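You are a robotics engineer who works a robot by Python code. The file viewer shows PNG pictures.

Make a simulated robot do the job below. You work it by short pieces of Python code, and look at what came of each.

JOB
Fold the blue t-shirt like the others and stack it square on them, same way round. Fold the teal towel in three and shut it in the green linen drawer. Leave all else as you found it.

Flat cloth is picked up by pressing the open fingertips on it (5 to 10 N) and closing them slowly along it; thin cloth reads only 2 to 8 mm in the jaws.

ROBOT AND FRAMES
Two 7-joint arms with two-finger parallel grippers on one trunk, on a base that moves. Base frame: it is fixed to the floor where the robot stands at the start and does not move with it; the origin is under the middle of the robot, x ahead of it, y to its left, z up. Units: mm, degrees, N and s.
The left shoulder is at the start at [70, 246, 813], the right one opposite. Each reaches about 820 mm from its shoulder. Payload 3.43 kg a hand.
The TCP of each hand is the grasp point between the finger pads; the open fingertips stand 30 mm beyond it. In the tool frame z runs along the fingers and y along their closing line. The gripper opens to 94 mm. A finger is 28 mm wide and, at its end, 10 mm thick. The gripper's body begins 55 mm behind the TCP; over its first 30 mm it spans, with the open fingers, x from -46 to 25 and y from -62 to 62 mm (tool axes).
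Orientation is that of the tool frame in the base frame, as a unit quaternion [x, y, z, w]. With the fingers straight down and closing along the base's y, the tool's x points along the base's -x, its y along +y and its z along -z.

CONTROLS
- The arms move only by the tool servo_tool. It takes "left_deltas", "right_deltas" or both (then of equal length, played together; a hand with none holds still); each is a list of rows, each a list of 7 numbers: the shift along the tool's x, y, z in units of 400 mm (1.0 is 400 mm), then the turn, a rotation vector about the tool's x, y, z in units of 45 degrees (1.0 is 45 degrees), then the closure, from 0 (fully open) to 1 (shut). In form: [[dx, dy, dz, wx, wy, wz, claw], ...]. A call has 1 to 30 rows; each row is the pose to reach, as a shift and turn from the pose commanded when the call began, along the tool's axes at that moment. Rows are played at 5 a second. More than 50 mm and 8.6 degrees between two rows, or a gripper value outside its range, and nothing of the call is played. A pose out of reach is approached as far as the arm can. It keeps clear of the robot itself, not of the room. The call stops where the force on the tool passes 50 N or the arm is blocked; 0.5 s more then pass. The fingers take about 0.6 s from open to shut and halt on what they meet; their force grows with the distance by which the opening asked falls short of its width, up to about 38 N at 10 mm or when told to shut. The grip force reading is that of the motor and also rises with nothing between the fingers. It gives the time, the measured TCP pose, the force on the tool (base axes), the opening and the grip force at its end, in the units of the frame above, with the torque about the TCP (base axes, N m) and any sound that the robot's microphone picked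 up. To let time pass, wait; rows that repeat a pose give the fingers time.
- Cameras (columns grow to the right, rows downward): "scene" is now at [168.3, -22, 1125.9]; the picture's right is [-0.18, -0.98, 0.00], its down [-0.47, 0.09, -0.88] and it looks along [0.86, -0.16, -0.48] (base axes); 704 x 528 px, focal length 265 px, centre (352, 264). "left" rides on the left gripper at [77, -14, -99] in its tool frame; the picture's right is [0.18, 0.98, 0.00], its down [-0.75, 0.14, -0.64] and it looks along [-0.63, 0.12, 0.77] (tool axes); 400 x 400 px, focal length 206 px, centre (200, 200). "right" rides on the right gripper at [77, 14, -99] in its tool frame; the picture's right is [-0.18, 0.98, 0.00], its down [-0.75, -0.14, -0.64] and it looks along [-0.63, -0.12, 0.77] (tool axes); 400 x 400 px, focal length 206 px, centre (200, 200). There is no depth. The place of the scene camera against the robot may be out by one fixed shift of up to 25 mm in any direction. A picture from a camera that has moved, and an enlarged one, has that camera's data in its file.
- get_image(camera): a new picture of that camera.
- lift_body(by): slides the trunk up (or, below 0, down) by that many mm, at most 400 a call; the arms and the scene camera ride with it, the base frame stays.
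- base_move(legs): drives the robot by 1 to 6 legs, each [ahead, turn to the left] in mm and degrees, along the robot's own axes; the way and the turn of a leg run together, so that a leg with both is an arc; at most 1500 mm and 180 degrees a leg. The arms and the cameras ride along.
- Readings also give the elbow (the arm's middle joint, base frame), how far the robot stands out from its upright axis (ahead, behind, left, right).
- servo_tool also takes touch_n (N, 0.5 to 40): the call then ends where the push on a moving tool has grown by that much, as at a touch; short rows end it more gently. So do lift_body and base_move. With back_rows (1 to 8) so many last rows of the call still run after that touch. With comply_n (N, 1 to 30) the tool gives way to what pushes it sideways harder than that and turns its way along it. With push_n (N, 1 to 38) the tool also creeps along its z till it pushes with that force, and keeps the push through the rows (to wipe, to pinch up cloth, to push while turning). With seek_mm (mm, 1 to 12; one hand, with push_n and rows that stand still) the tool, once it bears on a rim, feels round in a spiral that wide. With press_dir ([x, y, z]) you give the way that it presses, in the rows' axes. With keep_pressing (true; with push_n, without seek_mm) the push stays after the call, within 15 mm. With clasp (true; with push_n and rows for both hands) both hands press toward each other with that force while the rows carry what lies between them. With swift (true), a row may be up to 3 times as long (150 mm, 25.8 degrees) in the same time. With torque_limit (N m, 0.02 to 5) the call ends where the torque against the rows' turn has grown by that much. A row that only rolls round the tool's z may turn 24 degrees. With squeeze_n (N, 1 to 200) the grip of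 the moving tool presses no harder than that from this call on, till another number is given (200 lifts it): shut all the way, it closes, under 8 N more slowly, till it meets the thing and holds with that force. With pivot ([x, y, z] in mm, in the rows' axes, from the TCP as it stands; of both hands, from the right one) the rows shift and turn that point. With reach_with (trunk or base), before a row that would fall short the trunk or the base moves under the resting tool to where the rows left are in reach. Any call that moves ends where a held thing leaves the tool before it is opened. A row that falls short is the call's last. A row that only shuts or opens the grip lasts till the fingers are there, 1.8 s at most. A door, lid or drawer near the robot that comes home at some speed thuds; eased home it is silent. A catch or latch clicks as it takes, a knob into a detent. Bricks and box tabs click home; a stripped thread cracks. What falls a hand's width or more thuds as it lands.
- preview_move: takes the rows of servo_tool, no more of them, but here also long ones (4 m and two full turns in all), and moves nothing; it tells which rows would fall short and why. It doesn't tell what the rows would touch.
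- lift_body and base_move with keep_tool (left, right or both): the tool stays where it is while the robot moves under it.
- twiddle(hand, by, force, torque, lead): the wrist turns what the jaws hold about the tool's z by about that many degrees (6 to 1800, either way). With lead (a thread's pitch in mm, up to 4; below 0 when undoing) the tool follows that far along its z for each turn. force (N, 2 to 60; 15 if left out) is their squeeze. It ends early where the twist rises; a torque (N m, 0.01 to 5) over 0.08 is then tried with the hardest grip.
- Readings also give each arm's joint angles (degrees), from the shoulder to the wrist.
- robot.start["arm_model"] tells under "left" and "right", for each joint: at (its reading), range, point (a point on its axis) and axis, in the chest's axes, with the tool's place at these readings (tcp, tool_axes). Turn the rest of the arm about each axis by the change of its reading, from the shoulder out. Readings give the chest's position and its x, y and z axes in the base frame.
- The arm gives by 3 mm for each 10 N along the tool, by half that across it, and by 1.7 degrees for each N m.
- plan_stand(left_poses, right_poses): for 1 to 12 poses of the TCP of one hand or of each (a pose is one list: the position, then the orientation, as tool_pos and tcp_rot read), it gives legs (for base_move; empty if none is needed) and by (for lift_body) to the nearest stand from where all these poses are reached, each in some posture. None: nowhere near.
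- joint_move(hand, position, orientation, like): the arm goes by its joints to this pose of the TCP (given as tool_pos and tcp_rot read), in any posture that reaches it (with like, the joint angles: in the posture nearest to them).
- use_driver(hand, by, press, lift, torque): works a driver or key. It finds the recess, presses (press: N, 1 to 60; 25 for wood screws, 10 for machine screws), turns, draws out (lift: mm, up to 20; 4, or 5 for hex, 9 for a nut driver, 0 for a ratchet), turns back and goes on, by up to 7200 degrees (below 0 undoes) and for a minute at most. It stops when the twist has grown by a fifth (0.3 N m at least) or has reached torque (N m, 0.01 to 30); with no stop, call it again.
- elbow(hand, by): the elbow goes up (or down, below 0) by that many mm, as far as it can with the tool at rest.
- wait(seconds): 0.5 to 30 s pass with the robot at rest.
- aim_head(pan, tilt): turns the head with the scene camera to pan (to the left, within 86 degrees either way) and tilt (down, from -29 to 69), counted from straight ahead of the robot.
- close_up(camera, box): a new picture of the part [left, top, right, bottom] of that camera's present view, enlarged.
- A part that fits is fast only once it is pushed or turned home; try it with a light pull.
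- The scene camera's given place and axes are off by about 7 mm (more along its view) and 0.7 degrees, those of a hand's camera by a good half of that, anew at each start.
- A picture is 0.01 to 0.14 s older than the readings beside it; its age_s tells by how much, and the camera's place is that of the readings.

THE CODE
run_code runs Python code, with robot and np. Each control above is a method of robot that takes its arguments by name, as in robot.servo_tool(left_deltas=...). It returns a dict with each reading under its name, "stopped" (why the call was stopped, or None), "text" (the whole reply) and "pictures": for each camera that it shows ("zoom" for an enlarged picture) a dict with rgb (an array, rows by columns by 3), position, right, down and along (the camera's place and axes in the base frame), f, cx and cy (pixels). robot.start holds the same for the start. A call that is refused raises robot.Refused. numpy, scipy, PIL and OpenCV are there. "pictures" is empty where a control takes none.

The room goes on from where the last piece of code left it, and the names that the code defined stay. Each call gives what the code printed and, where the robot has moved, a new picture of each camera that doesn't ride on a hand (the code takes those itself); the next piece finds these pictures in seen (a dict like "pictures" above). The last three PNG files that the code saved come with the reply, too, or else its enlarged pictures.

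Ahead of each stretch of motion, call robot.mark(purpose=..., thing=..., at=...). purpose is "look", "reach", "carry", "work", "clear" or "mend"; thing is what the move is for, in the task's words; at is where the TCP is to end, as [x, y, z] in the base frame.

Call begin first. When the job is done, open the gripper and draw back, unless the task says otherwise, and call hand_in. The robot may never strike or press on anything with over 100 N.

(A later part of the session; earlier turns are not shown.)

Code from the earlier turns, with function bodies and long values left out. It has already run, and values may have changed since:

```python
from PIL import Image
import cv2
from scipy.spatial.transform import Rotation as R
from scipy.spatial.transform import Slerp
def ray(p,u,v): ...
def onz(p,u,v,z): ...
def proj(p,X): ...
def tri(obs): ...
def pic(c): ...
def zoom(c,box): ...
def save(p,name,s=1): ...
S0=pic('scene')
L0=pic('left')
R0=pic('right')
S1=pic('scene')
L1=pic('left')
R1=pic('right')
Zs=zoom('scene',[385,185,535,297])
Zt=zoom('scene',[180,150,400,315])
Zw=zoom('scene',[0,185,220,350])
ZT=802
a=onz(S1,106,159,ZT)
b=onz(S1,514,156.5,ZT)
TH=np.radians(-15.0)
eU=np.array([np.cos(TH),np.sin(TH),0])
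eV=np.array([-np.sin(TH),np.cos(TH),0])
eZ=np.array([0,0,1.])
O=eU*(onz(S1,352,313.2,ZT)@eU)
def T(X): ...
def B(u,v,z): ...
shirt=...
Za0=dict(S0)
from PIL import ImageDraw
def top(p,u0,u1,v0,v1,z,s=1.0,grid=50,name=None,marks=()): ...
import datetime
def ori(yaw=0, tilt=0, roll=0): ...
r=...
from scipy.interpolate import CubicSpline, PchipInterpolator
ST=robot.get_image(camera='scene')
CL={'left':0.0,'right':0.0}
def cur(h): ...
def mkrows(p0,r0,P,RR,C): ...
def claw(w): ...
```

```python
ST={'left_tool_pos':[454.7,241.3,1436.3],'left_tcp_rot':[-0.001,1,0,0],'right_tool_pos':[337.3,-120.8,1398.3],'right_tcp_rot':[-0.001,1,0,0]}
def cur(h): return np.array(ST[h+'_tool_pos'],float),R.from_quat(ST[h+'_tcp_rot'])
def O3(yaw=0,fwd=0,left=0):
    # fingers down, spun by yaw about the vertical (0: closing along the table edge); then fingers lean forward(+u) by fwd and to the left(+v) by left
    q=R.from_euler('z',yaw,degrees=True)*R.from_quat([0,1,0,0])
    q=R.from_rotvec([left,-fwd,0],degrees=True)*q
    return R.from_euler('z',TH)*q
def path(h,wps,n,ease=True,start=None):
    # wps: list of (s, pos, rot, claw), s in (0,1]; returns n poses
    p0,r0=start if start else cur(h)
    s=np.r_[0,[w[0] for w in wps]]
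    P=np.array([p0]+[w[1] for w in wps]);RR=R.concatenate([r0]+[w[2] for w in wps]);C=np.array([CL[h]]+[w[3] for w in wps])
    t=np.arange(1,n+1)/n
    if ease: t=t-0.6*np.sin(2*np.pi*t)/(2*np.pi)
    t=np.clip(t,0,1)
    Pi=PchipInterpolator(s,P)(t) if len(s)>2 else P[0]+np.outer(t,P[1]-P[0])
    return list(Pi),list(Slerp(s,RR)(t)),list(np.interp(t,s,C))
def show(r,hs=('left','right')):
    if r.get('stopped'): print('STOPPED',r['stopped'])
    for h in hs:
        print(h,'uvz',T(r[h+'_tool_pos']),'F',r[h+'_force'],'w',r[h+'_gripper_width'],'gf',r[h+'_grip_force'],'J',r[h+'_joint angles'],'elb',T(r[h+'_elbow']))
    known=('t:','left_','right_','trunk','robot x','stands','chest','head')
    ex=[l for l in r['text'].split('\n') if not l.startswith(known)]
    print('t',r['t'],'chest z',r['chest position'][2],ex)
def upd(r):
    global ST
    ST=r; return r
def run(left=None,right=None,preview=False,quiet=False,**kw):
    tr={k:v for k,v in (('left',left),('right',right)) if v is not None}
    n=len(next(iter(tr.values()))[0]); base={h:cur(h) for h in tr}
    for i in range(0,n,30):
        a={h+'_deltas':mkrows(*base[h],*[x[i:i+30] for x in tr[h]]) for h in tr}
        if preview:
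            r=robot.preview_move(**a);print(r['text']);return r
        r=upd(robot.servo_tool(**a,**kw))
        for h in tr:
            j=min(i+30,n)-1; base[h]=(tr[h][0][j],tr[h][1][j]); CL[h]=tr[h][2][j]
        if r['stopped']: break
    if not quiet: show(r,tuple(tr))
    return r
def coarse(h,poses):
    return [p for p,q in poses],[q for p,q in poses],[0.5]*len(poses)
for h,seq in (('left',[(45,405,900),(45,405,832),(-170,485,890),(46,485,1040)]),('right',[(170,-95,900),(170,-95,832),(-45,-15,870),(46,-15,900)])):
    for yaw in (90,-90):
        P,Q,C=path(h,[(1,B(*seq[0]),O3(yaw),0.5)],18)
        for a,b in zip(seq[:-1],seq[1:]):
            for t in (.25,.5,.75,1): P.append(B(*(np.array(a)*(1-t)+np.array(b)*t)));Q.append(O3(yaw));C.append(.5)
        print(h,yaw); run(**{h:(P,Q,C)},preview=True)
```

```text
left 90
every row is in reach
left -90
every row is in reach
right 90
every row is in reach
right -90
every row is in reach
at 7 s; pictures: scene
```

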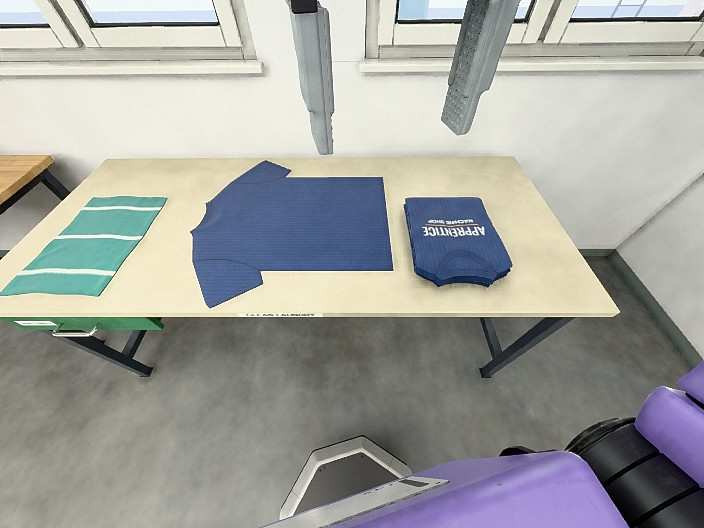

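```python
def prev_pose(h,p,q):
    P,Q,C=path(h,[(1,np.array(p,float),q,0.9)],20,ease=False)
    return robot.preview_move(**{h+'_deltas':mkrows(*cur(h),P,Q,C)})['text']
for z in (1000,900,800,700):
    for x in (200,150,100,50,0,-50,-100):
        q=R.from_euler('x',45,degrees=True)*R.from_euler('z',0,degrees=True)*R.from_quat([0,1,0,0])
        print(z,x,prev_pose('right',[x,0,z],q)[:230].replace('\n',' | '))
```

```text
1000 200 right hand would fall short: row 12, 13, 14, 15, 16, 17, 18, 19, 20 (row 12: joint 4 at its end (1 is at the shoulder); short by 10.0 mm and 1.0 degrees; the last pose is in reach with the trunk moved by -300.0 mm; with reach_with
1000 150 right hand would fall short: row 11, 12, 13, 14, 15, 16, 17, 18, 19, 20 (row 11: joint 4 at its end (1 is at the shoulder); short by 12.0 mm and 1.0 degrees; the last pose is in reach with the trunk moved by -300.0 mm; with reach_
1000 100 right hand would fall short: row 10, 11, 12, 13, 14, 15, 16, 17, 18, 19, 20 (row 10: joint 4 at its end (1 is at the shoulder); short by 7.0 mm and 1.0 degrees; no clear posture reaches the last pose from here; it does with the ba
1000 50 right hand would fall short: row 10, 11, 12, 13, 14, 15, 16, 17, 18, 19, 20 (row 10: joint 4 at its end (1 is at the shoulder); short by 21.0 mm and 2.0 degrees; the last pose is in reach with the trunk moved by -650.0 mm; with re
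1000 0 right hand would fall short: row 9, 10, 11, 12, 13, 14, 15, 16, 17, 18, 19, 20 (row 9: joint 4 at its end (1 is at the shoulder); short by 8.0 mm and 1.0 degrees; the last pose is in reach with the trunk moved by -550.0 mm; with r
1000 -50 right hand would fall short: row 9, 10, 11, 12, 13, 14, 15, 16, 17, 18, 19, 20 (row 9: joint 4 at its end (1 is at the shoulder); short by 19.0 mm and 2.0 degrees; no clear posture reaches the last pose from here; it does with the
1000 -100 right hand would fall short: row 9, 10, 11, 12, 13, 14, 15, 16, 17, 18, 19, 20 (row 9: joint 4 at its end (1 is at the shoulder); short by 29.0 mm and 2.0 degrees; no clear posture reaches the last pose from here; it does with the
900 200 right hand would fall short: row 11, 12, 13, 14, 15, 16, 17, 18, 19, 20 (row 11: joint 4 at its end (1 is at the shoulder); short by 24.0 mm and 2.0 degrees; the last pose is in reach with the trunk moved by -400.0 mm; with reach_
900 150 right hand would fall short: row 10, 11, 12, 13, 14, 15, 16, 17, 18, 19, 20 (row 10: joint 4 at its end (1 is at the shoulder); short by 22.0 mm and 2.0 degrees; the last pose is in reach with the trunk moved by -400.0 mm; with re
900 100 right hand would fall short: row 9, 10, 11, 12, 13, 14, 15, 16, 17, 18, 19, 20 (row 9: joint 4 at its end (1 is at the shoulder); short by 14.0 mm and 1.0 degrees; no clear posture reaches the last pose from here; it does with the
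900 50 right hand would fall short: row 9, 10, 11, 12, 13, 14, 15, 16, 17, 18, 19, 20 (row 9: joint 4 at its end (1 is at the shoulder); short by 31.0 mm and 2.0 degrees; the last pose is in reach with the trunk moved by -750.0 mm; with 
900 0 right hand would fall short: row 8, 9, 10, 11, 12, 13, 14, 15, 16, 17, 18, 19, 20 (row 8: joint 4 at its end (1 is at the shoulder); short by 12.0 mm and 1.0 degrees; the last pose is in reach with the trunk moved by -650.0 mm; wi
900 -50 right hand would fall short: row 8, 9, 10, 11, 12, 13, 14, 15, 16, 17, 18, 19, 20 (row 8: joint 4 at its end (1 is at the shoulder); short by 23.0 mm and 2.0 degrees; no clear posture reaches the last pose from here; it does with 
900 -100 right hand would fall short: row 8, 9, 10, 11, 12, 13, 14, 15, 16, 17, 18, 19, 20 (row 8: joint 4 at its end (1 is at the shoulder); short by 34.0 mm and 2.0 degrees; no clear posture reaches the last pose from here; it does with 
800 200 right hand would fall short: row 10, 11, 12, 13, 14, 15, 16, 17, 18, 19, 20 (row 10: joint 4 at its end (1 is at the shoulder); short by 30.0 mm and 2.0 degrees; another posture of the arm reaches the last pose; with reach_with th
800 150 right hand would fall short: row 9, 10, 11, 12, 13, 14, 15, 16, 17, 18, 19, 20 (row 9: joint 4 at its end (1 is at the shoulder); short by 26.0 mm and 2.0 degrees; another posture of the arm reaches the last pose; with reach_with 
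800 100 right hand would fall short: row 8, 9, 10, 11, 12, 13, 14, 15, 16, 17, 18, 19, 20 (row 8: joint 4 at its end (1 is at the shoulder); short by 12.0 mm and 1.0 degrees; another posture of the arm reaches the last pose; with reach_wi
800 50 right hand would fall short: row 8, 9, 10, 11, 12, 13, 14, 15, 16, 17, 18, 19, 20 (row 8: joint 4 at its end (1 is at the shoulder); short by 29.0 mm and 2.0 degrees; another posture of the arm reaches the last pose; with reach_wi
800 0 right hand would fall short: row 7, 8, 9, 10, 11, 12, 13, 14, 15, 16, 17, 18, 19, 20 (row 7: joint 4 at its end (1 is at the shoulder); short by 10.0 mm and 1.0 degrees; no clear posture reaches the last pose from here; it does wi
800 -50 right hand would fall short: row 7, 8, 9, 10, 11, 12, 13, 14, 15, 16, 17, 18, 19, 20 (row 7: joint 4 at its end (1 is at the shoulder); short by 18.0 mm and 1.0 degrees; no clear posture reaches the last pose from here; it does wi
800 -100 right hand would fall short: row 7, 8, 9, 10, 11, 12, 13, 14, 15, 16, 17, 18, 19, 20 (row 7: joint 4 at its end (1 is at the shoulder); short by 28.0 mm and 2.0 degrees; no clear posture reaches the last pose from here; it does wi
700 200 right hand would fall short: row 9, 10, 11, 12, 13, 14, 15, 16, 17, 18, 19, 20 (row 9: joint 4 at its end (1 is at the shoulder); short by 25.0 mm and 2.0 degrees; another posture of the arm reaches the last pose; with reach_with 
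700 150 right hand would fall short: row 8, 9, 10, 11, 12, 13, 14, 15, 16, 17, 18, 19, 20 (row 8: joint 4 at its end (1 is at the shoulder); short by 20.0 mm and 1.0 degrees; another posture of the arm reaches the last pose; with reach_wi
700 100 right hand would fall short: row 8, 9, 10, 11, 12, 13, 14, 15, 16, 17, 18, 19, 20 (row 8: joint 4 at its end (1 is at the shoulder); short by 39.0 mm and 2.0 degrees; another posture of the arm reaches the last pose; with reach_wi
700 50 right hand would fall short: row 7, 8, 9, 10, 11, 12, 13, 14, 15, 16, 17, 18, 19, 20 (row 7: joint 4 at its end (1 is at the shoulder); short by 19.0 mm and 1.0 degrees; another posture of the arm reaches the last pose; with reach
700 0 right hand would fall short: row 7, 8, 9, 10, 11, 12, 13, 14, 15, 16, 17, 18, 19, 20 (row 7: the arm would meet the robot's body; short by 34.0 mm and 2.0 degrees; no clear posture reaches the last pose from here; it does with the
700 -50 right hand would fall short: row 6, 7, 8, 9, 10, 11, 12, 13, 14, 15, 16, 17, 18, 19, 20 (row 6: joint 4 at its end (1 is at the shoulder); short by 9.0 mm and 0.0 degrees; no clear posture reaches the last pose from here; it does 
700 -100 right hand would fall short: row 6, 7, 8, 9, 10, 11, 12, 13, 14, 15, 16, 17, 18, 19, 20 (row 6: joint 4 at its end (1 is at the shoulder); short by 16.0 mm and 1.0 degrees; no clear posture reaches the last pose from here; it does
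at 7 s; pictures: scene
```

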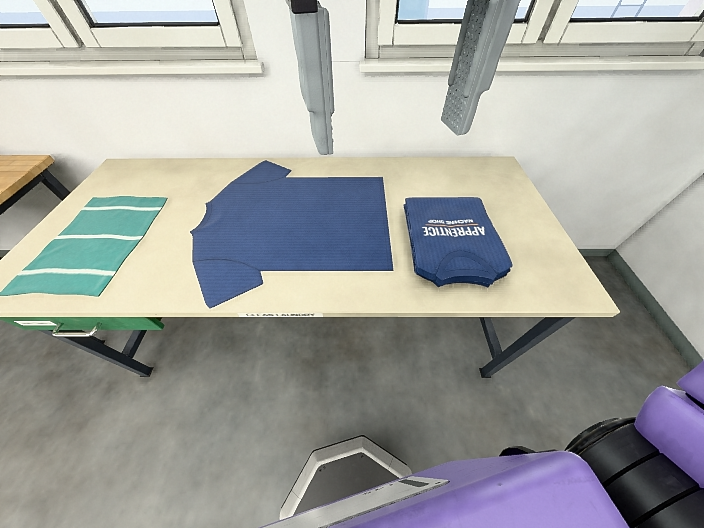

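```python
robot.mark(purpose="reach",thing="blue t-shirt: near sleeve and hem corner",at=list(B(48,405,885)))
Lp=path('left',[(1,B(48,405,885),O3(-90),claw(50))],20)
Rp=path('right',[(1,B(172,-95,885),O3(90),claw(50))],20)
r=run(left=Lp,right=Rp)
L2=pic('left');R2=pic('right');S2=pic('scene')
save(L2,'l.png',2);save(R2,'r.png',2)
```

```text
left uvz [ 48.2 404.7 885. ] F [0.1, -0.1, -0.5] w 49.0 gf 0.0 J [82.0, 29.9, 78.4, 56.1, -61.6, -87.1, -53.3] elb [-271.6  439.5 1170. ]
right uvz [171.6 -95.9 885.3] F [1.3, 0.7, 0.5] w 49.0 gf 0.0 J [67.7, 33.7, 105.4, 60.7, -76.6, -100.2, -18.6] elb [ -98.  -289.5 1123. ]
t 11.3 chest z 1213.1 ["left joints allow a turn about the tool's z of: [120.0, -260.0]", "right joints allow a turn about the tool's z of: [190.0, -150.0]"]
at 11 s; pictures: scene, l.png, r.png
```

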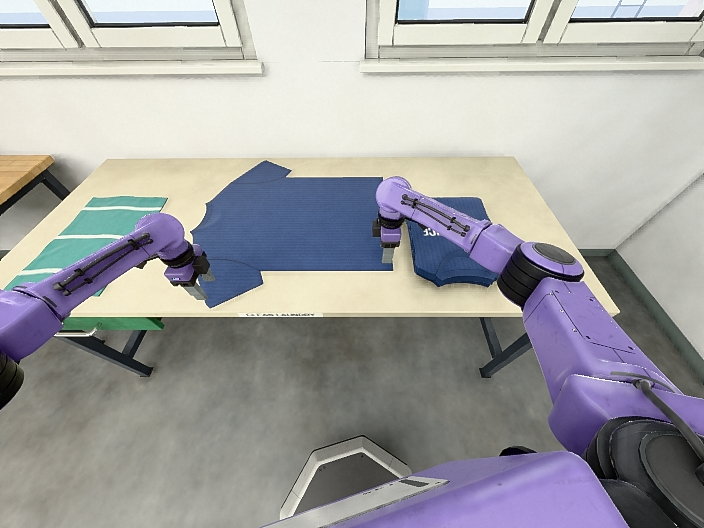

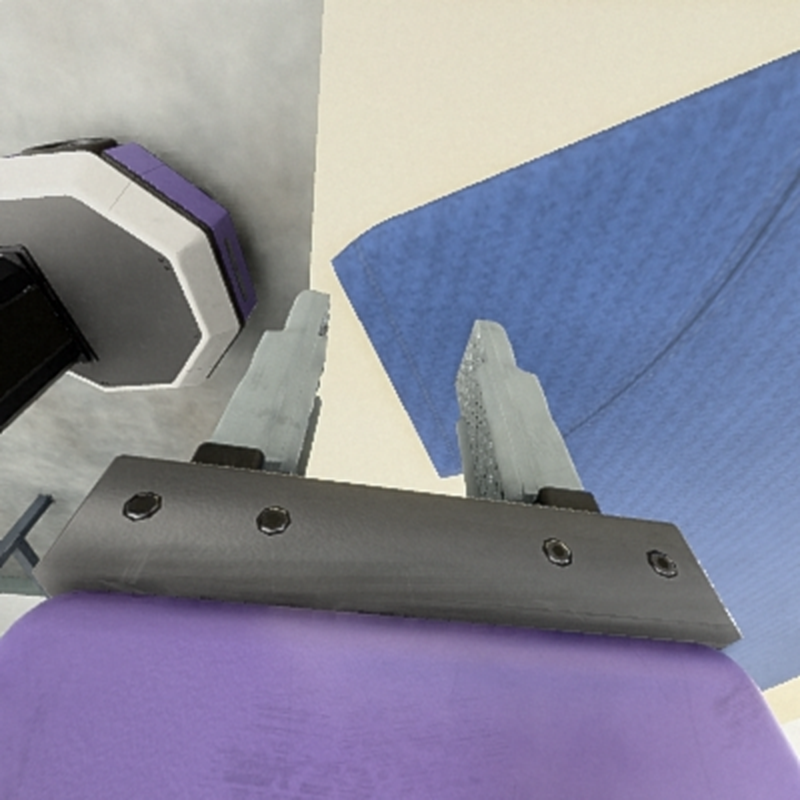

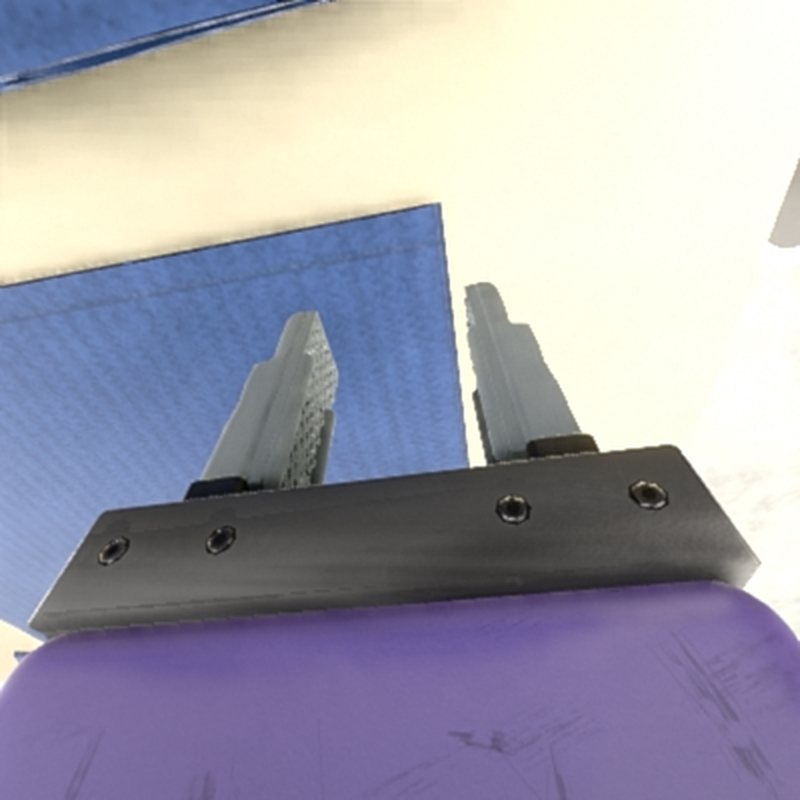

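```python
print('plate',tri([(L2,157/2,249/2),(S1,319.5,467.5)]),tri([(L2,209/2,336/2),(S1,361,452)]))
for z in (200,250,300): print(z,onz(L2,22/2,246/2,z),onz(L2,97/2,360/2,z))
print('sleeve tip',T(tri([(L2,331/2,262/2),(L1,198.5,115.5),(L0,197,181)])[0]),T(onz(L2,331/2,262/2,806)))
print('sleeve low',T(onz(L2,441/2,478/2,806)))
print('hem',T(tri([(R2,441/2,203/2),(R1,169,154),(R0,147,239)])[0]),T(onz(R2,441/2,203/2,804)),T(onz(R2,0,286/2,804)),T(onz(R2,468/2,460/2,804)))
print('edge',T(onz(L2,323/2,5,802)),T(onz(L2,311/2,140,802)))
top(L2,-50,250,250,550,806,2.5,name='l.png',marks=[(48-25,405),(48+25,405)])
top(R2,50,350,-230,70,804,2.5,name='r.png',marks=[(172-25,-95),(172+25,-95)])
```

```text
plate (array([182.8,  91.8, 242.1]), [3.8, 3.8]) (array([197.4, -81.6, 238.9]), [11.0, 11.0])
200 [-97.9 107.5 200. ] [ -99.7 -153.9  200. ]
250 [-51.  121.5 250. ] [ -52.7 -123.2  250. ]
300 [ -4.1 135.5 300. ] [ -5.7 -92.6 300. ]
sleeve tip [ 18.  410.1 810.1] [ 17.3 407.1 806. ]
sleeve low [101.6 271.7 806. ]
hem [ 148.7 -124.   803.4] [ 148.9 -124.5  804. ] [ 355.4 -126.2  804. ] [150.5  33.7 804. ]
edge [  8.1 488.3 802. ] [  8.4 395.2 802. ]
at 11 s; pictures: l.png, r.png
```

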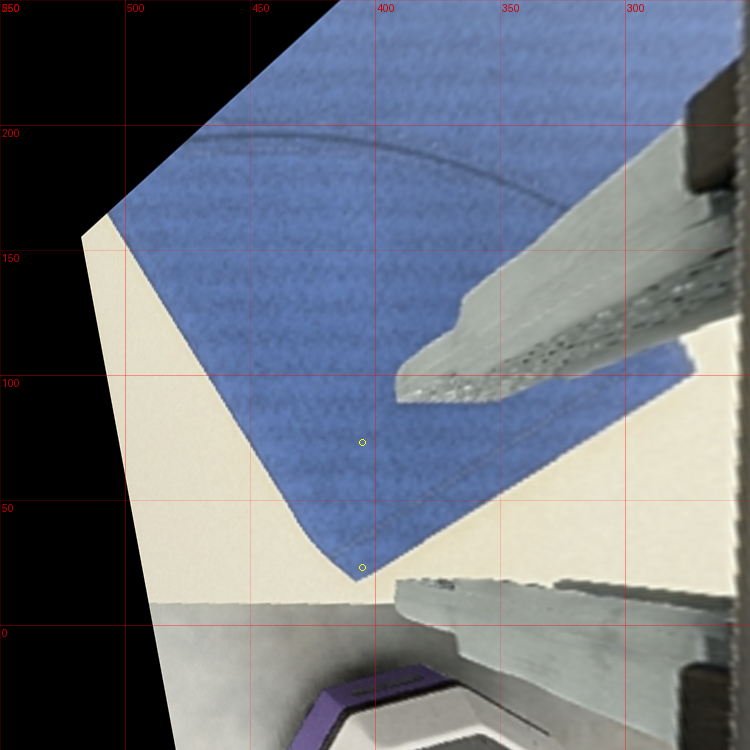

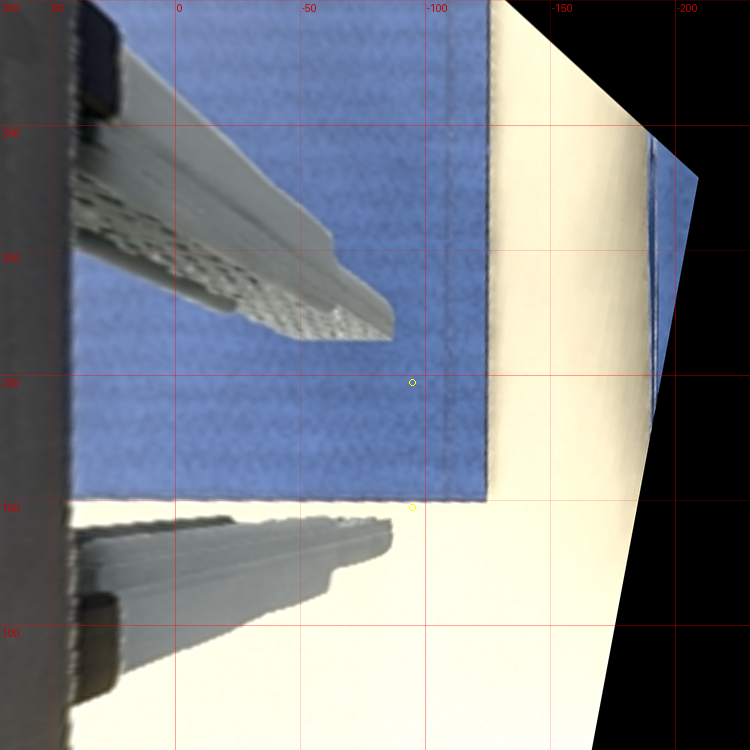

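```python
robot.mark(purpose="reach",thing="blue t-shirt: near sleeve and hem corner",at=list(B(62,408,836)))
r=run(left=path('left',[(1,B(62,408,847),O3(-90),claw(50))],3),right=path('right',[(1,B(184.5,-102,845),O3(90),claw(50))],3))
def still(h,n,c=None): return [[0,0,0,0,0,0,CL[h] if c is None else c]]*n
r=upd(robot.servo_tool(left_deltas=still('left',6),right_deltas=still('right',6),push_n=7));show(r)
L3=pic('left');R3=pic('right');save(L3,'l.png',2);save(R3,'r.png',2)
```

```text
left uvz [ 62.  407.7 847.1] F [-0.2, -0.7, 0.2] w 49.0 gf 0.1 J [77.7, 22.9, 78.0, 43.0, -61.5, -83.4, -60.5] elb [-255.1  408.7 1148. ]
right uvz [ 184.8 -101.8  845.3] F [1.3, -0.2, 0.4] w 49.0 gf 0.0 J [66.2, 29.0, 103.8, 50.2, -79.3, -93.5, -26.5] elb [ -97.7 -267.6 1112. ]
t 12.6 chest z 1213.1 ["left joints allow a turn about the tool's z of: [110.0, -240.0]", "right joints allow a turn about the tool's z of: [200.0, -140.0]"]
left uvz [ 61.5 407.9 832.8] F [0.5, -0.8, 3.2] w 49.0 gf 0.1 J [76.1, 21.2, 77.6, 39.7, -61.6, -81.6, -62.6] elb [-252.1  401.2 1140. ]
right uvz [ 184.7 -101.3  832.5] F [0.6, -1.0, 5.6] w 49.0 gf 0.2 J [65.6, 27.7, 103.0, 47.6, -80.1, -91.1, -28.4] elb [ -98.5 -260.6 1108. ]
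t 14.2 chest z 1213.3 ["left joints allow a turn about the tool's z of: [110.0, -240.0]", "right joints allow a turn about the tool's z of: [200.0, -140.0]"]
at 14 s; pictures: scene, l.png, r.png
```

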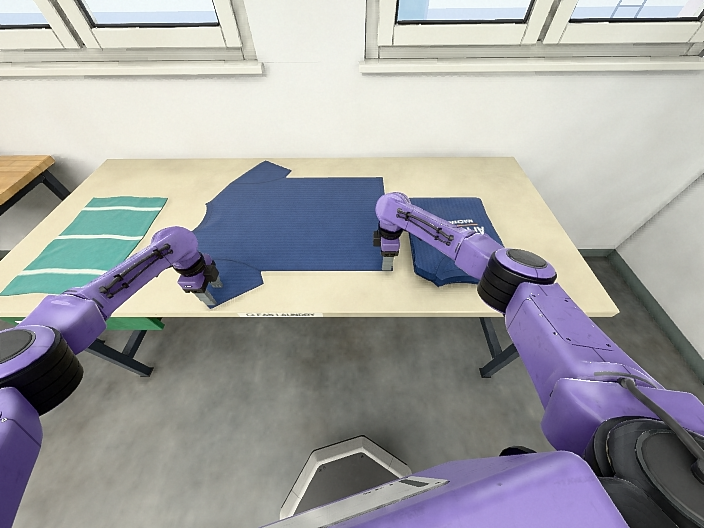

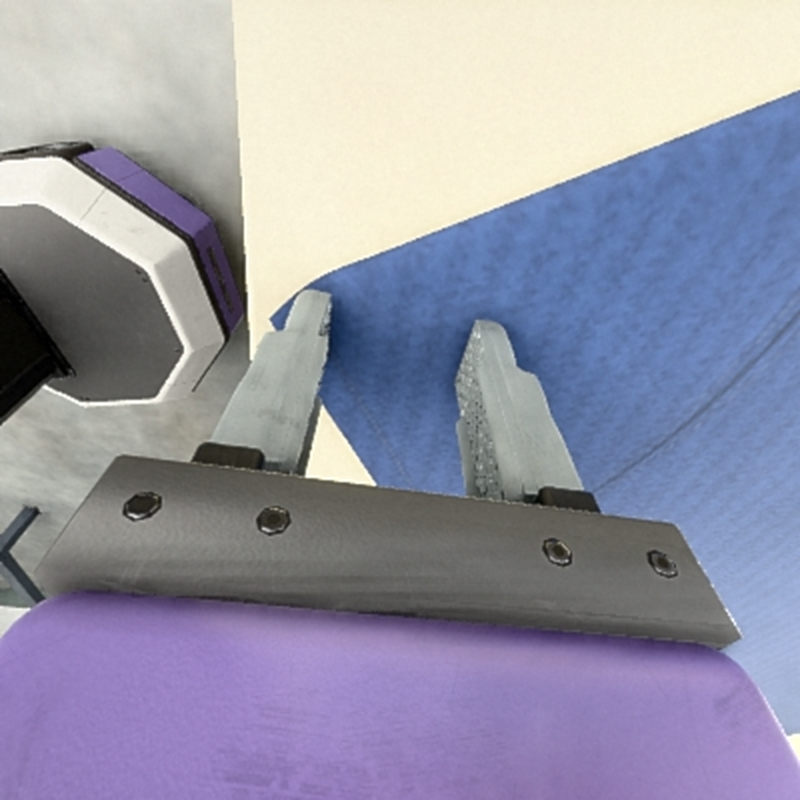

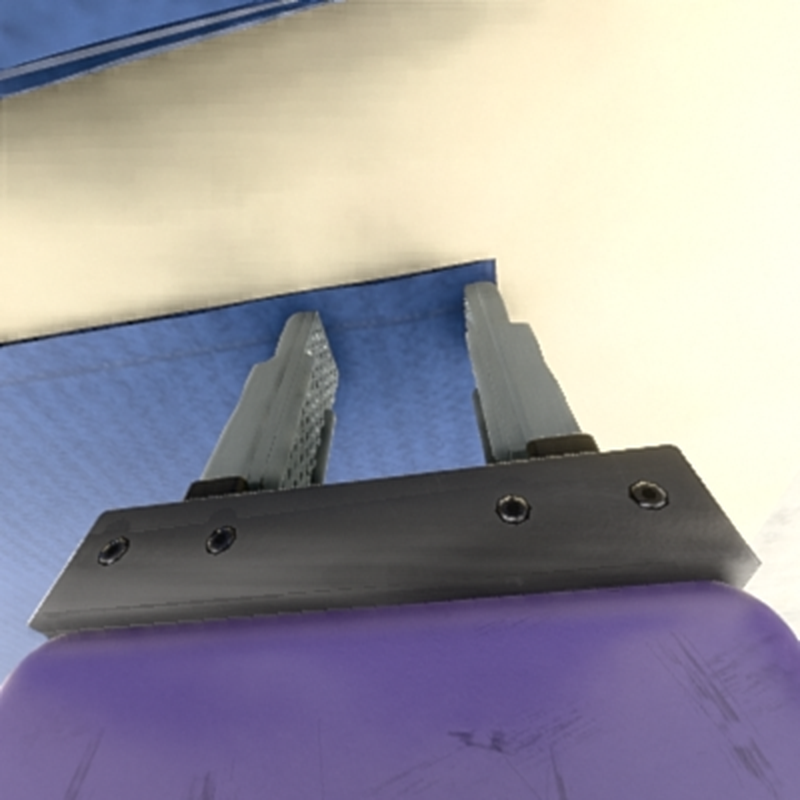

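```python
robot.mark(purpose="work",thing="blue t-shirt: pinch up near sleeve and hem corner",at=list(B(62,408,832)))
def closing(h,n=9,pre=2): return still(h,pre)+[[0,0,0,0,0,0,float(c)] for c in np.linspace(CL[h],1,n+1)[1:]]
r=upd(robot.servo_tool(left_deltas=closing('left'),right_deltas=closing('right'),push_n=7));CL['left']=CL['right']=1.0;show(r)
L3=pic('left');R3=pic('right');save(L3,'l.png',2);save(R3,'r.png',2)
```

```text
left uvz [ 61.5 408.  832.5] F [1.4, -0.8, 6.7] w 3.4 gf 37.7 J [76.3, 21.2, 77.0, 39.9, -61.2, -80.9, -62.8] elb [-252.1  401.2 1140. ]
right uvz [ 184.4 -101.1  832.7] F [0.5, -0.5, 6.6] w 6.1 gf 5.6 J [65.8, 27.8, 102.5, 47.7, -79.7, -90.7, -28.5] elb [ -97.6 -260.3 1109. ]
t 27.5 chest z 1213.1 ["left joints allow a turn about the tool's z of: [110.0, -240.0]", "right joints allow a turn about the tool's z of: [200.0, -140.0]"]
at 28 s; pictures: scene, l.png, r.png
```

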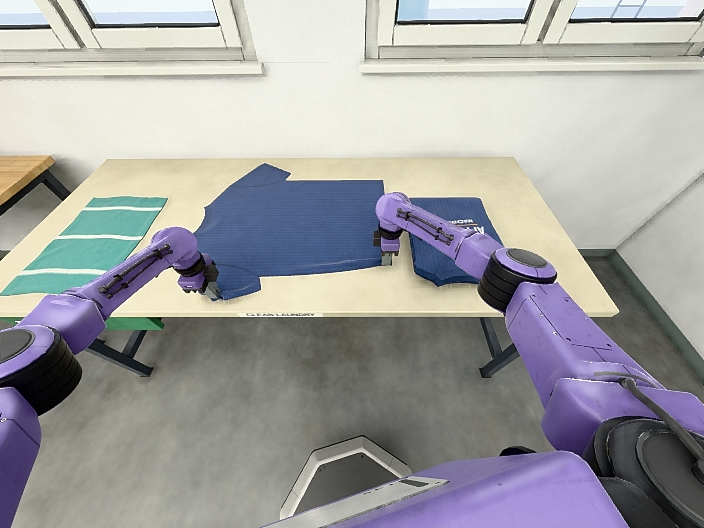

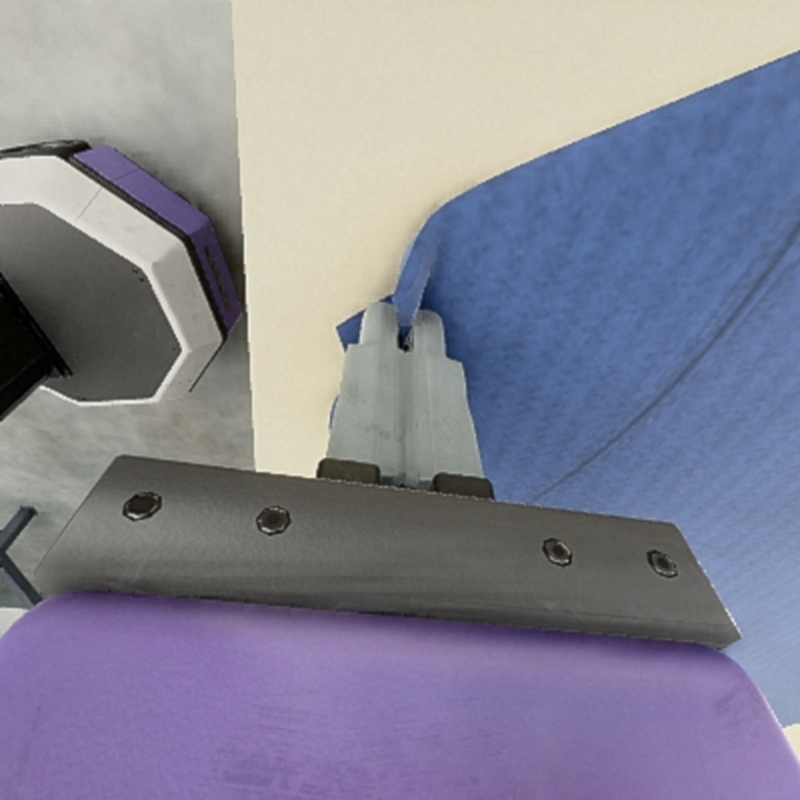

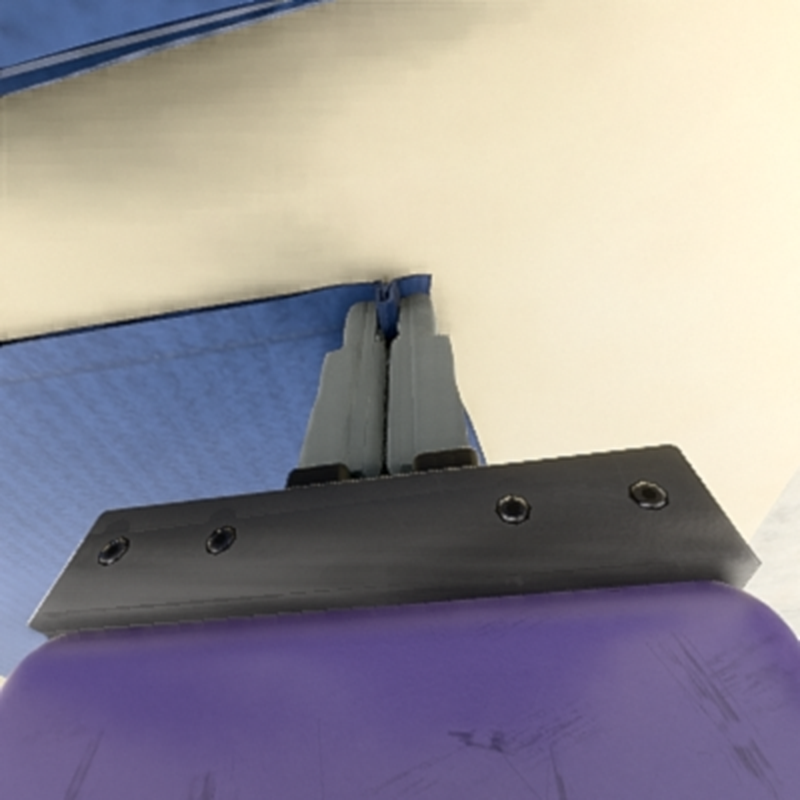

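```python
robot.mark(purpose="work",thing="blue t-shirt: draw it nearer by sleeve and hem",at=list(B(-117,488,865)))
r=run(left=path('left',[(1,B(55,411,852),O3(-90),1)],3),right=path('right',[(1,B(178,-98,850),O3(90),1)],3))
L3=pic('left');R3=pic('right');save(L3,'l.png',2);save(R3,'r.png',2)
```

```text
left uvz [ 55.7 410.9 847.4] F [1.1, -0.9, -0.5] w 3.4 gf 37.9 J [78.8, 24.7, 75.9, 45.9, -60.5, -82.6, -59.9] elb [-259.4  416.9 1152. ]
right uvz [178.5 -98.6 845.7] F [1.3, 0.4, -0.3] w 3.4 gf 37.8 J [66.9, 29.9, 101.8, 52.2, -77.5, -93.4, -25.2] elb [ -97.6 -271.7 1115. ]
t 28.8 chest z 1213.1 ["left joints allow a turn about the tool's z of: [110.0, -240.0]", "right joints allow a turn about the tool's z of: [200.0, -140.0]"]
at 29 s; pictures: scene, l.png, r.png
```

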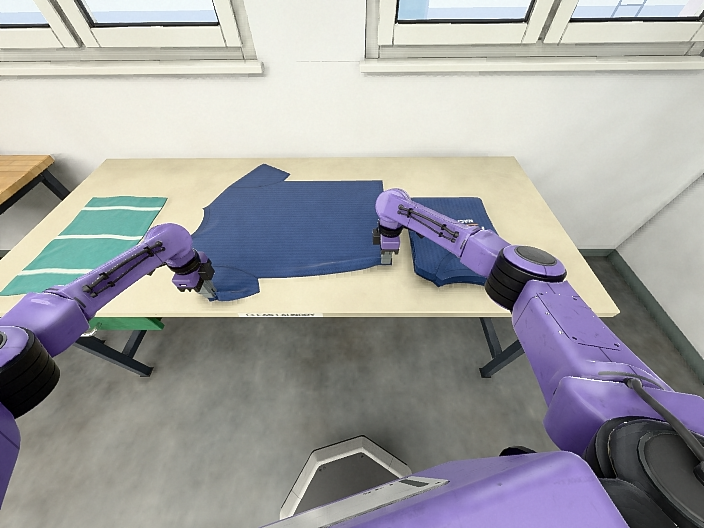

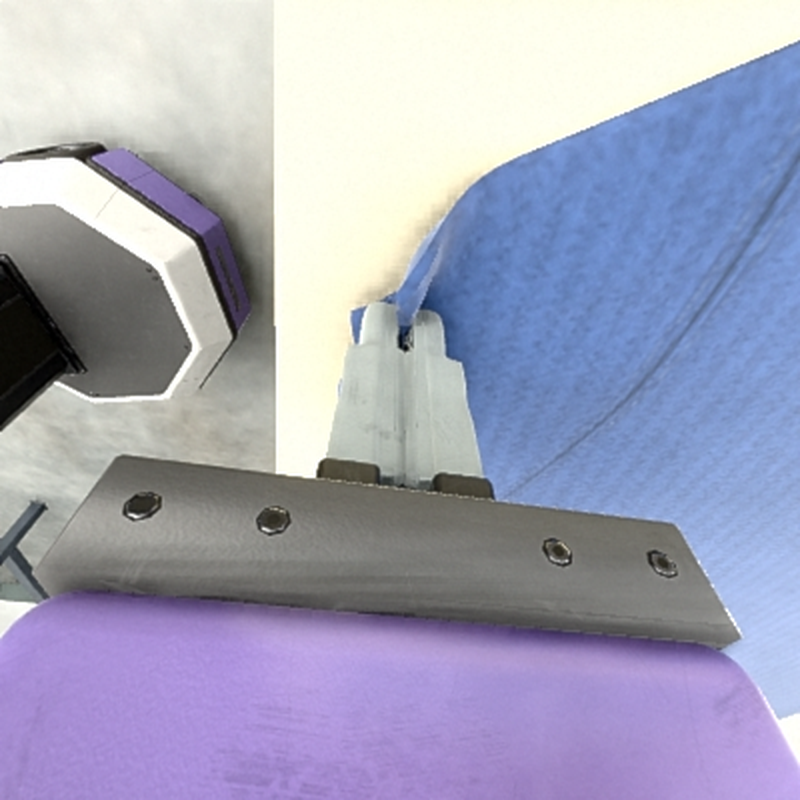

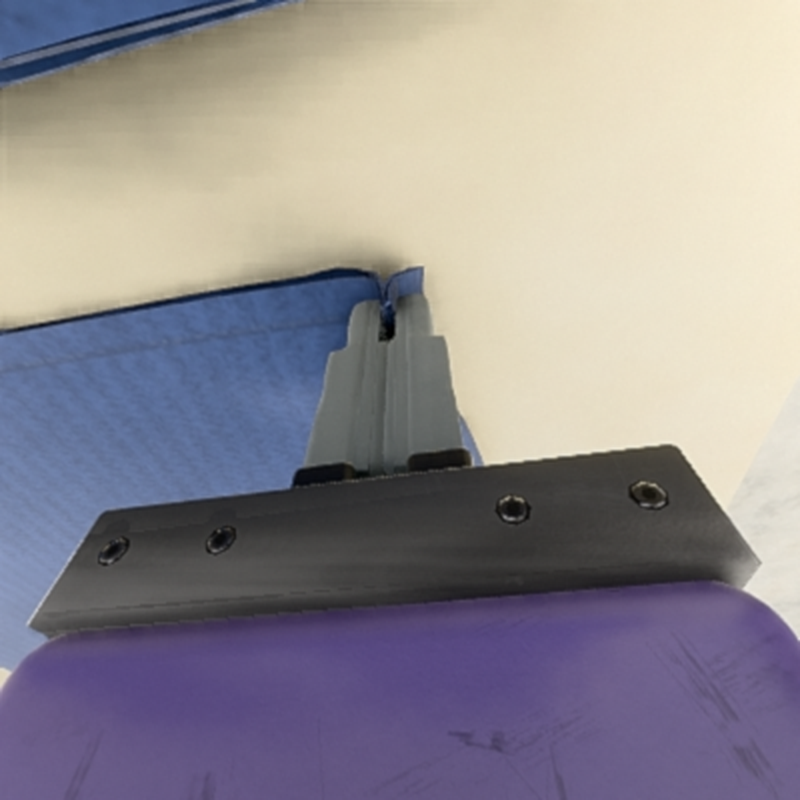

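```python
r=run(left=path('left',[(1,B(-117,488,865),O3(-90),1)],12),right=path('right',[(1,B(5,-21,860),O3(90),1)],12))
S4=pic('scene');L3=pic('left');R3=pic('right');save(L3,'l.png',2);save(R3,'r.png',2)
Z=zoom('scene',[130,170,410,380])
top(Z,-200,700,-200,800,803,1.2,name='a.png')
```

```text
left uvz [-116.7  488.7  864.6] F [0.6, -0.9, -0.4] w 3.4 gf 38.2 J [86.3, 65.4, 69.1, 94.1, -71.8, -77.8, -53.2] elb [-418.8  536.7 1193. ]
right uvz [  5.2 -20.6 859.6] F [0.6, -0.2, -0.6] w 3.4 gf 38.2 J [64.3, 41.3, 94.9, 98.8, -81.2, -97.2, 12.8] elb [-115.8 -327.4 1112. ]
t 31.7 chest z 1212.9 ["left joints allow a turn about the tool's z of: [120.0, -230.0]", "right joints allow a turn about the tool's z of: [160.0, -180.0]"]
at 32 s; pictures: scene, l.png, r.png, a.png
```

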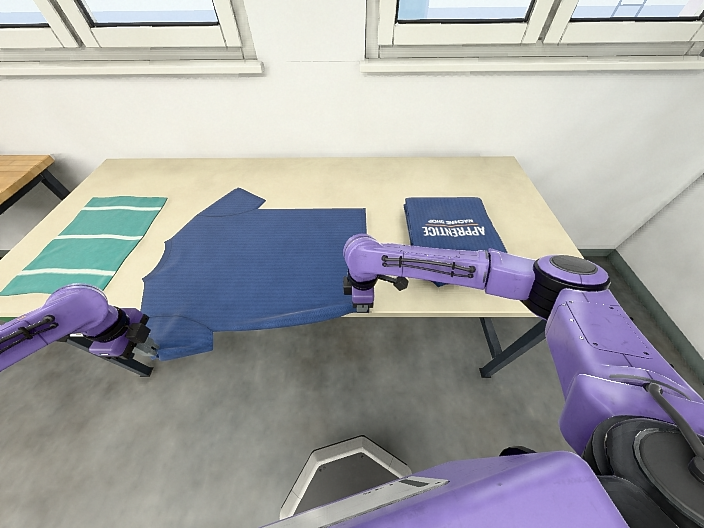

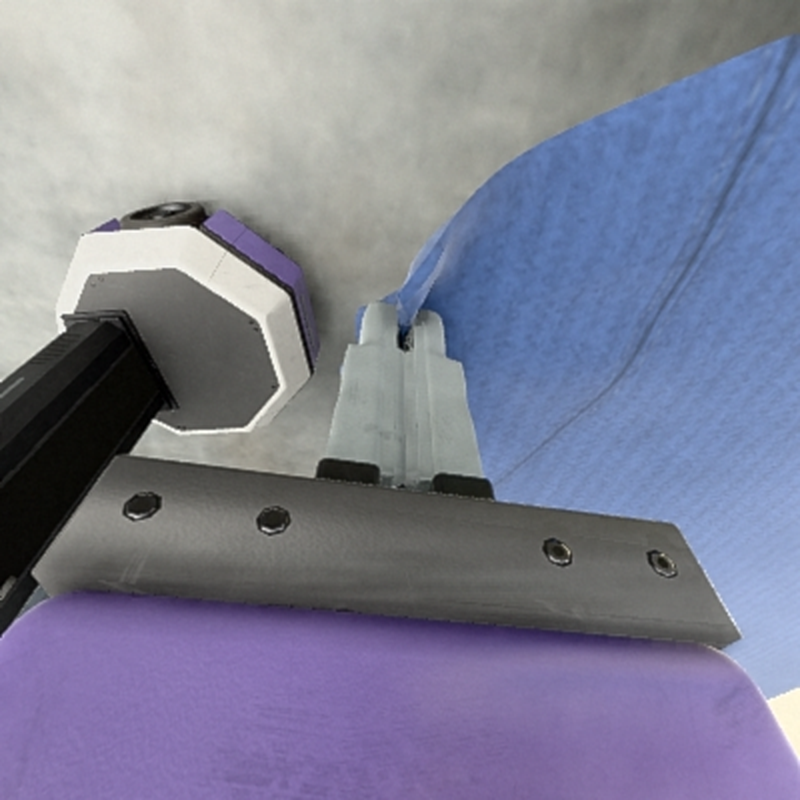

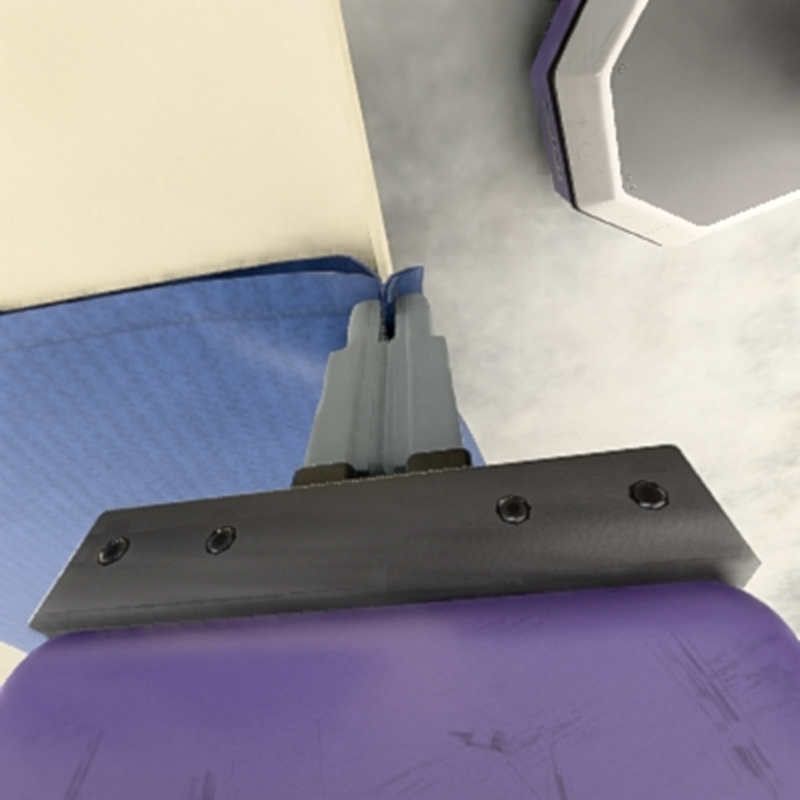

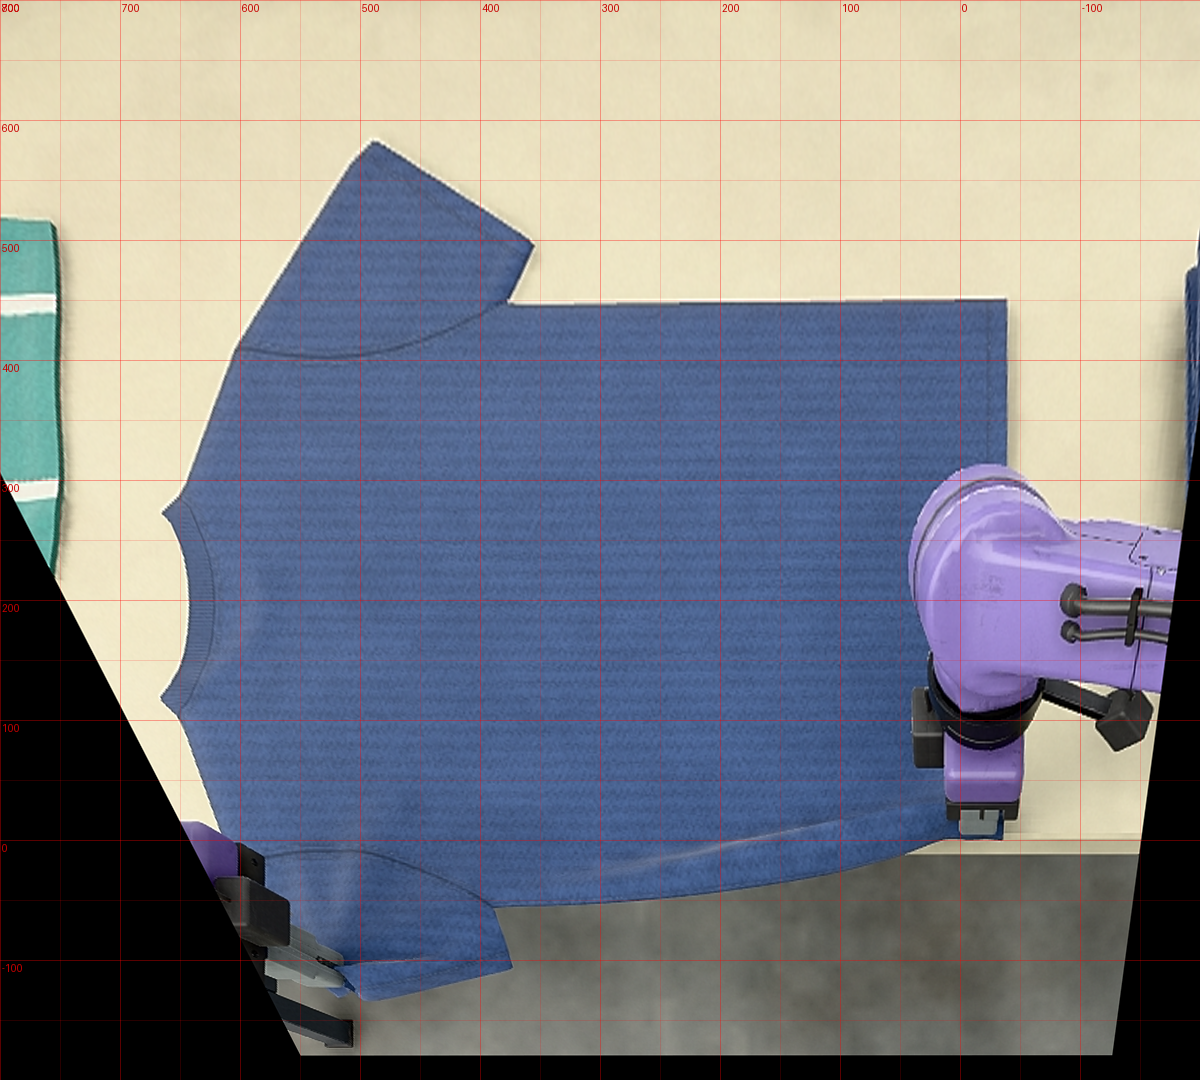

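```python
AM=robot.start['arm_model']
def fk(h,J):
    m=AM[h];Rt=R.identity();t=np.zeros(3);pts=[]
    for a,a0,p,ax in zip(J,m['at'],m['point'],m['axis']):
        p=np.array(p);ax=np.array(ax)/np.linalg.norm(ax)
        pts.append(Rt.apply(p)+t)
        q=R.from_rotvec(ax*np.radians(a-a0))
        t=Rt.apply(p-q.apply(p))+t;Rt=Rt*q
    return Rt.apply(m['tcp'])+t,Rt*R.from_matrix(np.array(m['tool_axes']).T),np.array(pts)
for j4 in (2,10,20,30,60,120,130,140,144):
    J=list(AM['left']['at']);J[3]=j4;p,q,pts=fk('left',J);print(j4,np.linalg.norm(pts[5]-pts[1]).round(),end='; ')
def stand():
    x,y,hd=ST['robot x, y, heading'];t=T([x,y,0]);return np.array([t[0],t[1],hd-np.degrees(TH)])
def legs_path(s,legs,n=8):
    out=[np.array(s,float)]
    for d,a in legs:
        for i in range(n):
            s=out[-1].copy();m=np.radians(s[2]+a/n/2);s[0]+=d/n*np.cos(m);s[1]+=d/n*np.sin(m);s[2]+=a/n;out.append(s)
    return out
def sh(h,s,zc=1213):
    y=246.3*(1 if h=='left' else -1);a=np.radians(s[2]);return np.array([s[0]+70*np.cos(a)-y*np.sin(a),s[1]+70*np.sin(a)+y*np.cos(a),zc])
def tipP(u,v,z,q): return B(u,v,z)-q.apply([0,0,30])
def wd(h,s,P,q,zc=1213): return float(np.linalg.norm(T(P-q.apply([0,0,190]))-sh(h,s,zc)).round())
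print(stand())
qL=O3(-90,-5);qR=O3(90,-5)
PL=tipP(55,488,962,qL);PR=tipP(52,-21,848,qR)
for legs in ([[280,-15]],[[150,8],[140,-28]],[[200,5],[90,-28]]):
    ps=legs_path(stand(),legs,3)
    print(legs,ps[-1],[wd('left',s,PL,qL) for s in ps],[wd('right',s,PR,qR) for s in ps])
    for tl in (45,55):
        print('  end',tl,wd('left',ps[-1],tipP(226,488,822,O3(-90,-tl)),O3(-90,-tl)),wd('right',ps[-1],tipP(103,-21,822,O3(90,-tl)),O3(90,-tl)))
```

```text
2 625.0; 10 627.0; 20 625.0; 30 618.0; 60 571.0; 120 365.0; 130 320.0; 140 272.0; 144 253.0; [-498.4    1.1   14.9]
[[280, -15]] [-221.4   37.1   -0.1] [614.0, 503.0, 398.0, 306.0] [503.0, 438.0, 378.0, 326.0]
  end 45 617.0 509.0
  end 55 650.0 543.0
[[150, 8], [140, -28]] [-219.5   71.1   -5.1] [614.0, 576.0, 537.0, 498.0, 413.0, 334.0, 271.0] [503.0, 444.0, 387.0, 331.0, 326.0, 325.0, 325.0]
  end 45 589.0 516.0
  end 55 622.0 550.0
[[200, 5], [90, -28]] [-218.9   70.1   -8.1] [614.0, 555.0, 496.0, 436.0, 369.0, 310.0, 266.0] [503.0, 433.0, 365.0, 299.0, 310.0, 323.0, 336.0]
  end 45 579.0 527.0
  end 55 613.0 561.0
at 32 s; pictures: none, as the robot has not moved
```

```python
robot.mark(purpose="work",thing="blue t-shirt: fold the near side in",at=list(PL))
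def arc(h,yaw,uf,v,z0,a0,a1,r0,r1,t0,t1,k=6,c=1):
    # fingertip arc about the fold line (uf,z0); angle 0 = toward the robot, 180 = away
    W=[]
    for i in range(1,k+1):
        s=i/k;a=np.radians(a0+(a1-a0)*s);rr=r0+(r1-r0)*s;q=O3(yaw,t0+(t1-t0)*s)
        W.append((s,tipP(uf-rr*np.cos(a),v,z0+rr*np.sin(a),q),q,c))
    return W
Lp=path('left',arc('left',-90,55,488,803,10.5,90,175,160,0,-5),12)
Rp=path('right',arc('right',90,54,-21,803,28,90,56,46,0,-5),12)
run(left=Lp,right=Rp,preview=True)
r=run(left=Lp,right=Rp)
Z=zoom('scene',[130,170,410,380]);save(Z,'a.png',1.5)
save(pic('left'),'l.png',2);save(pic('right'),'r.png',2)
```

```text
every row is in reach
left uvz [ 57.  487.  992.6] F [-0.1, 0.4, -1.2] w 3.4 gf 37.3 J [91.2, 26.0, 77.2, 35.8, -45.6, -107.4, -61.7] elb [-256.1  424.  1213. ]
right uvz [ 57.  -21.  879.2] F [0.3, -0.3, -0.1] w 3.4 gf 38.1 J [67.6, 36.4, 97.6, 84.5, -71.4, -102.0, 4.1] elb [-102.9 -302.2 1121. ]
t 34.7 chest z 1213.4 ["left joints allow a turn about the tool's z of: [110.0, -240.0]", "right joints allow a turn about the tool's z of: [170.0, -180.0]"]
at 35 s; pictures: scene, a.png, l.png, r.png
```

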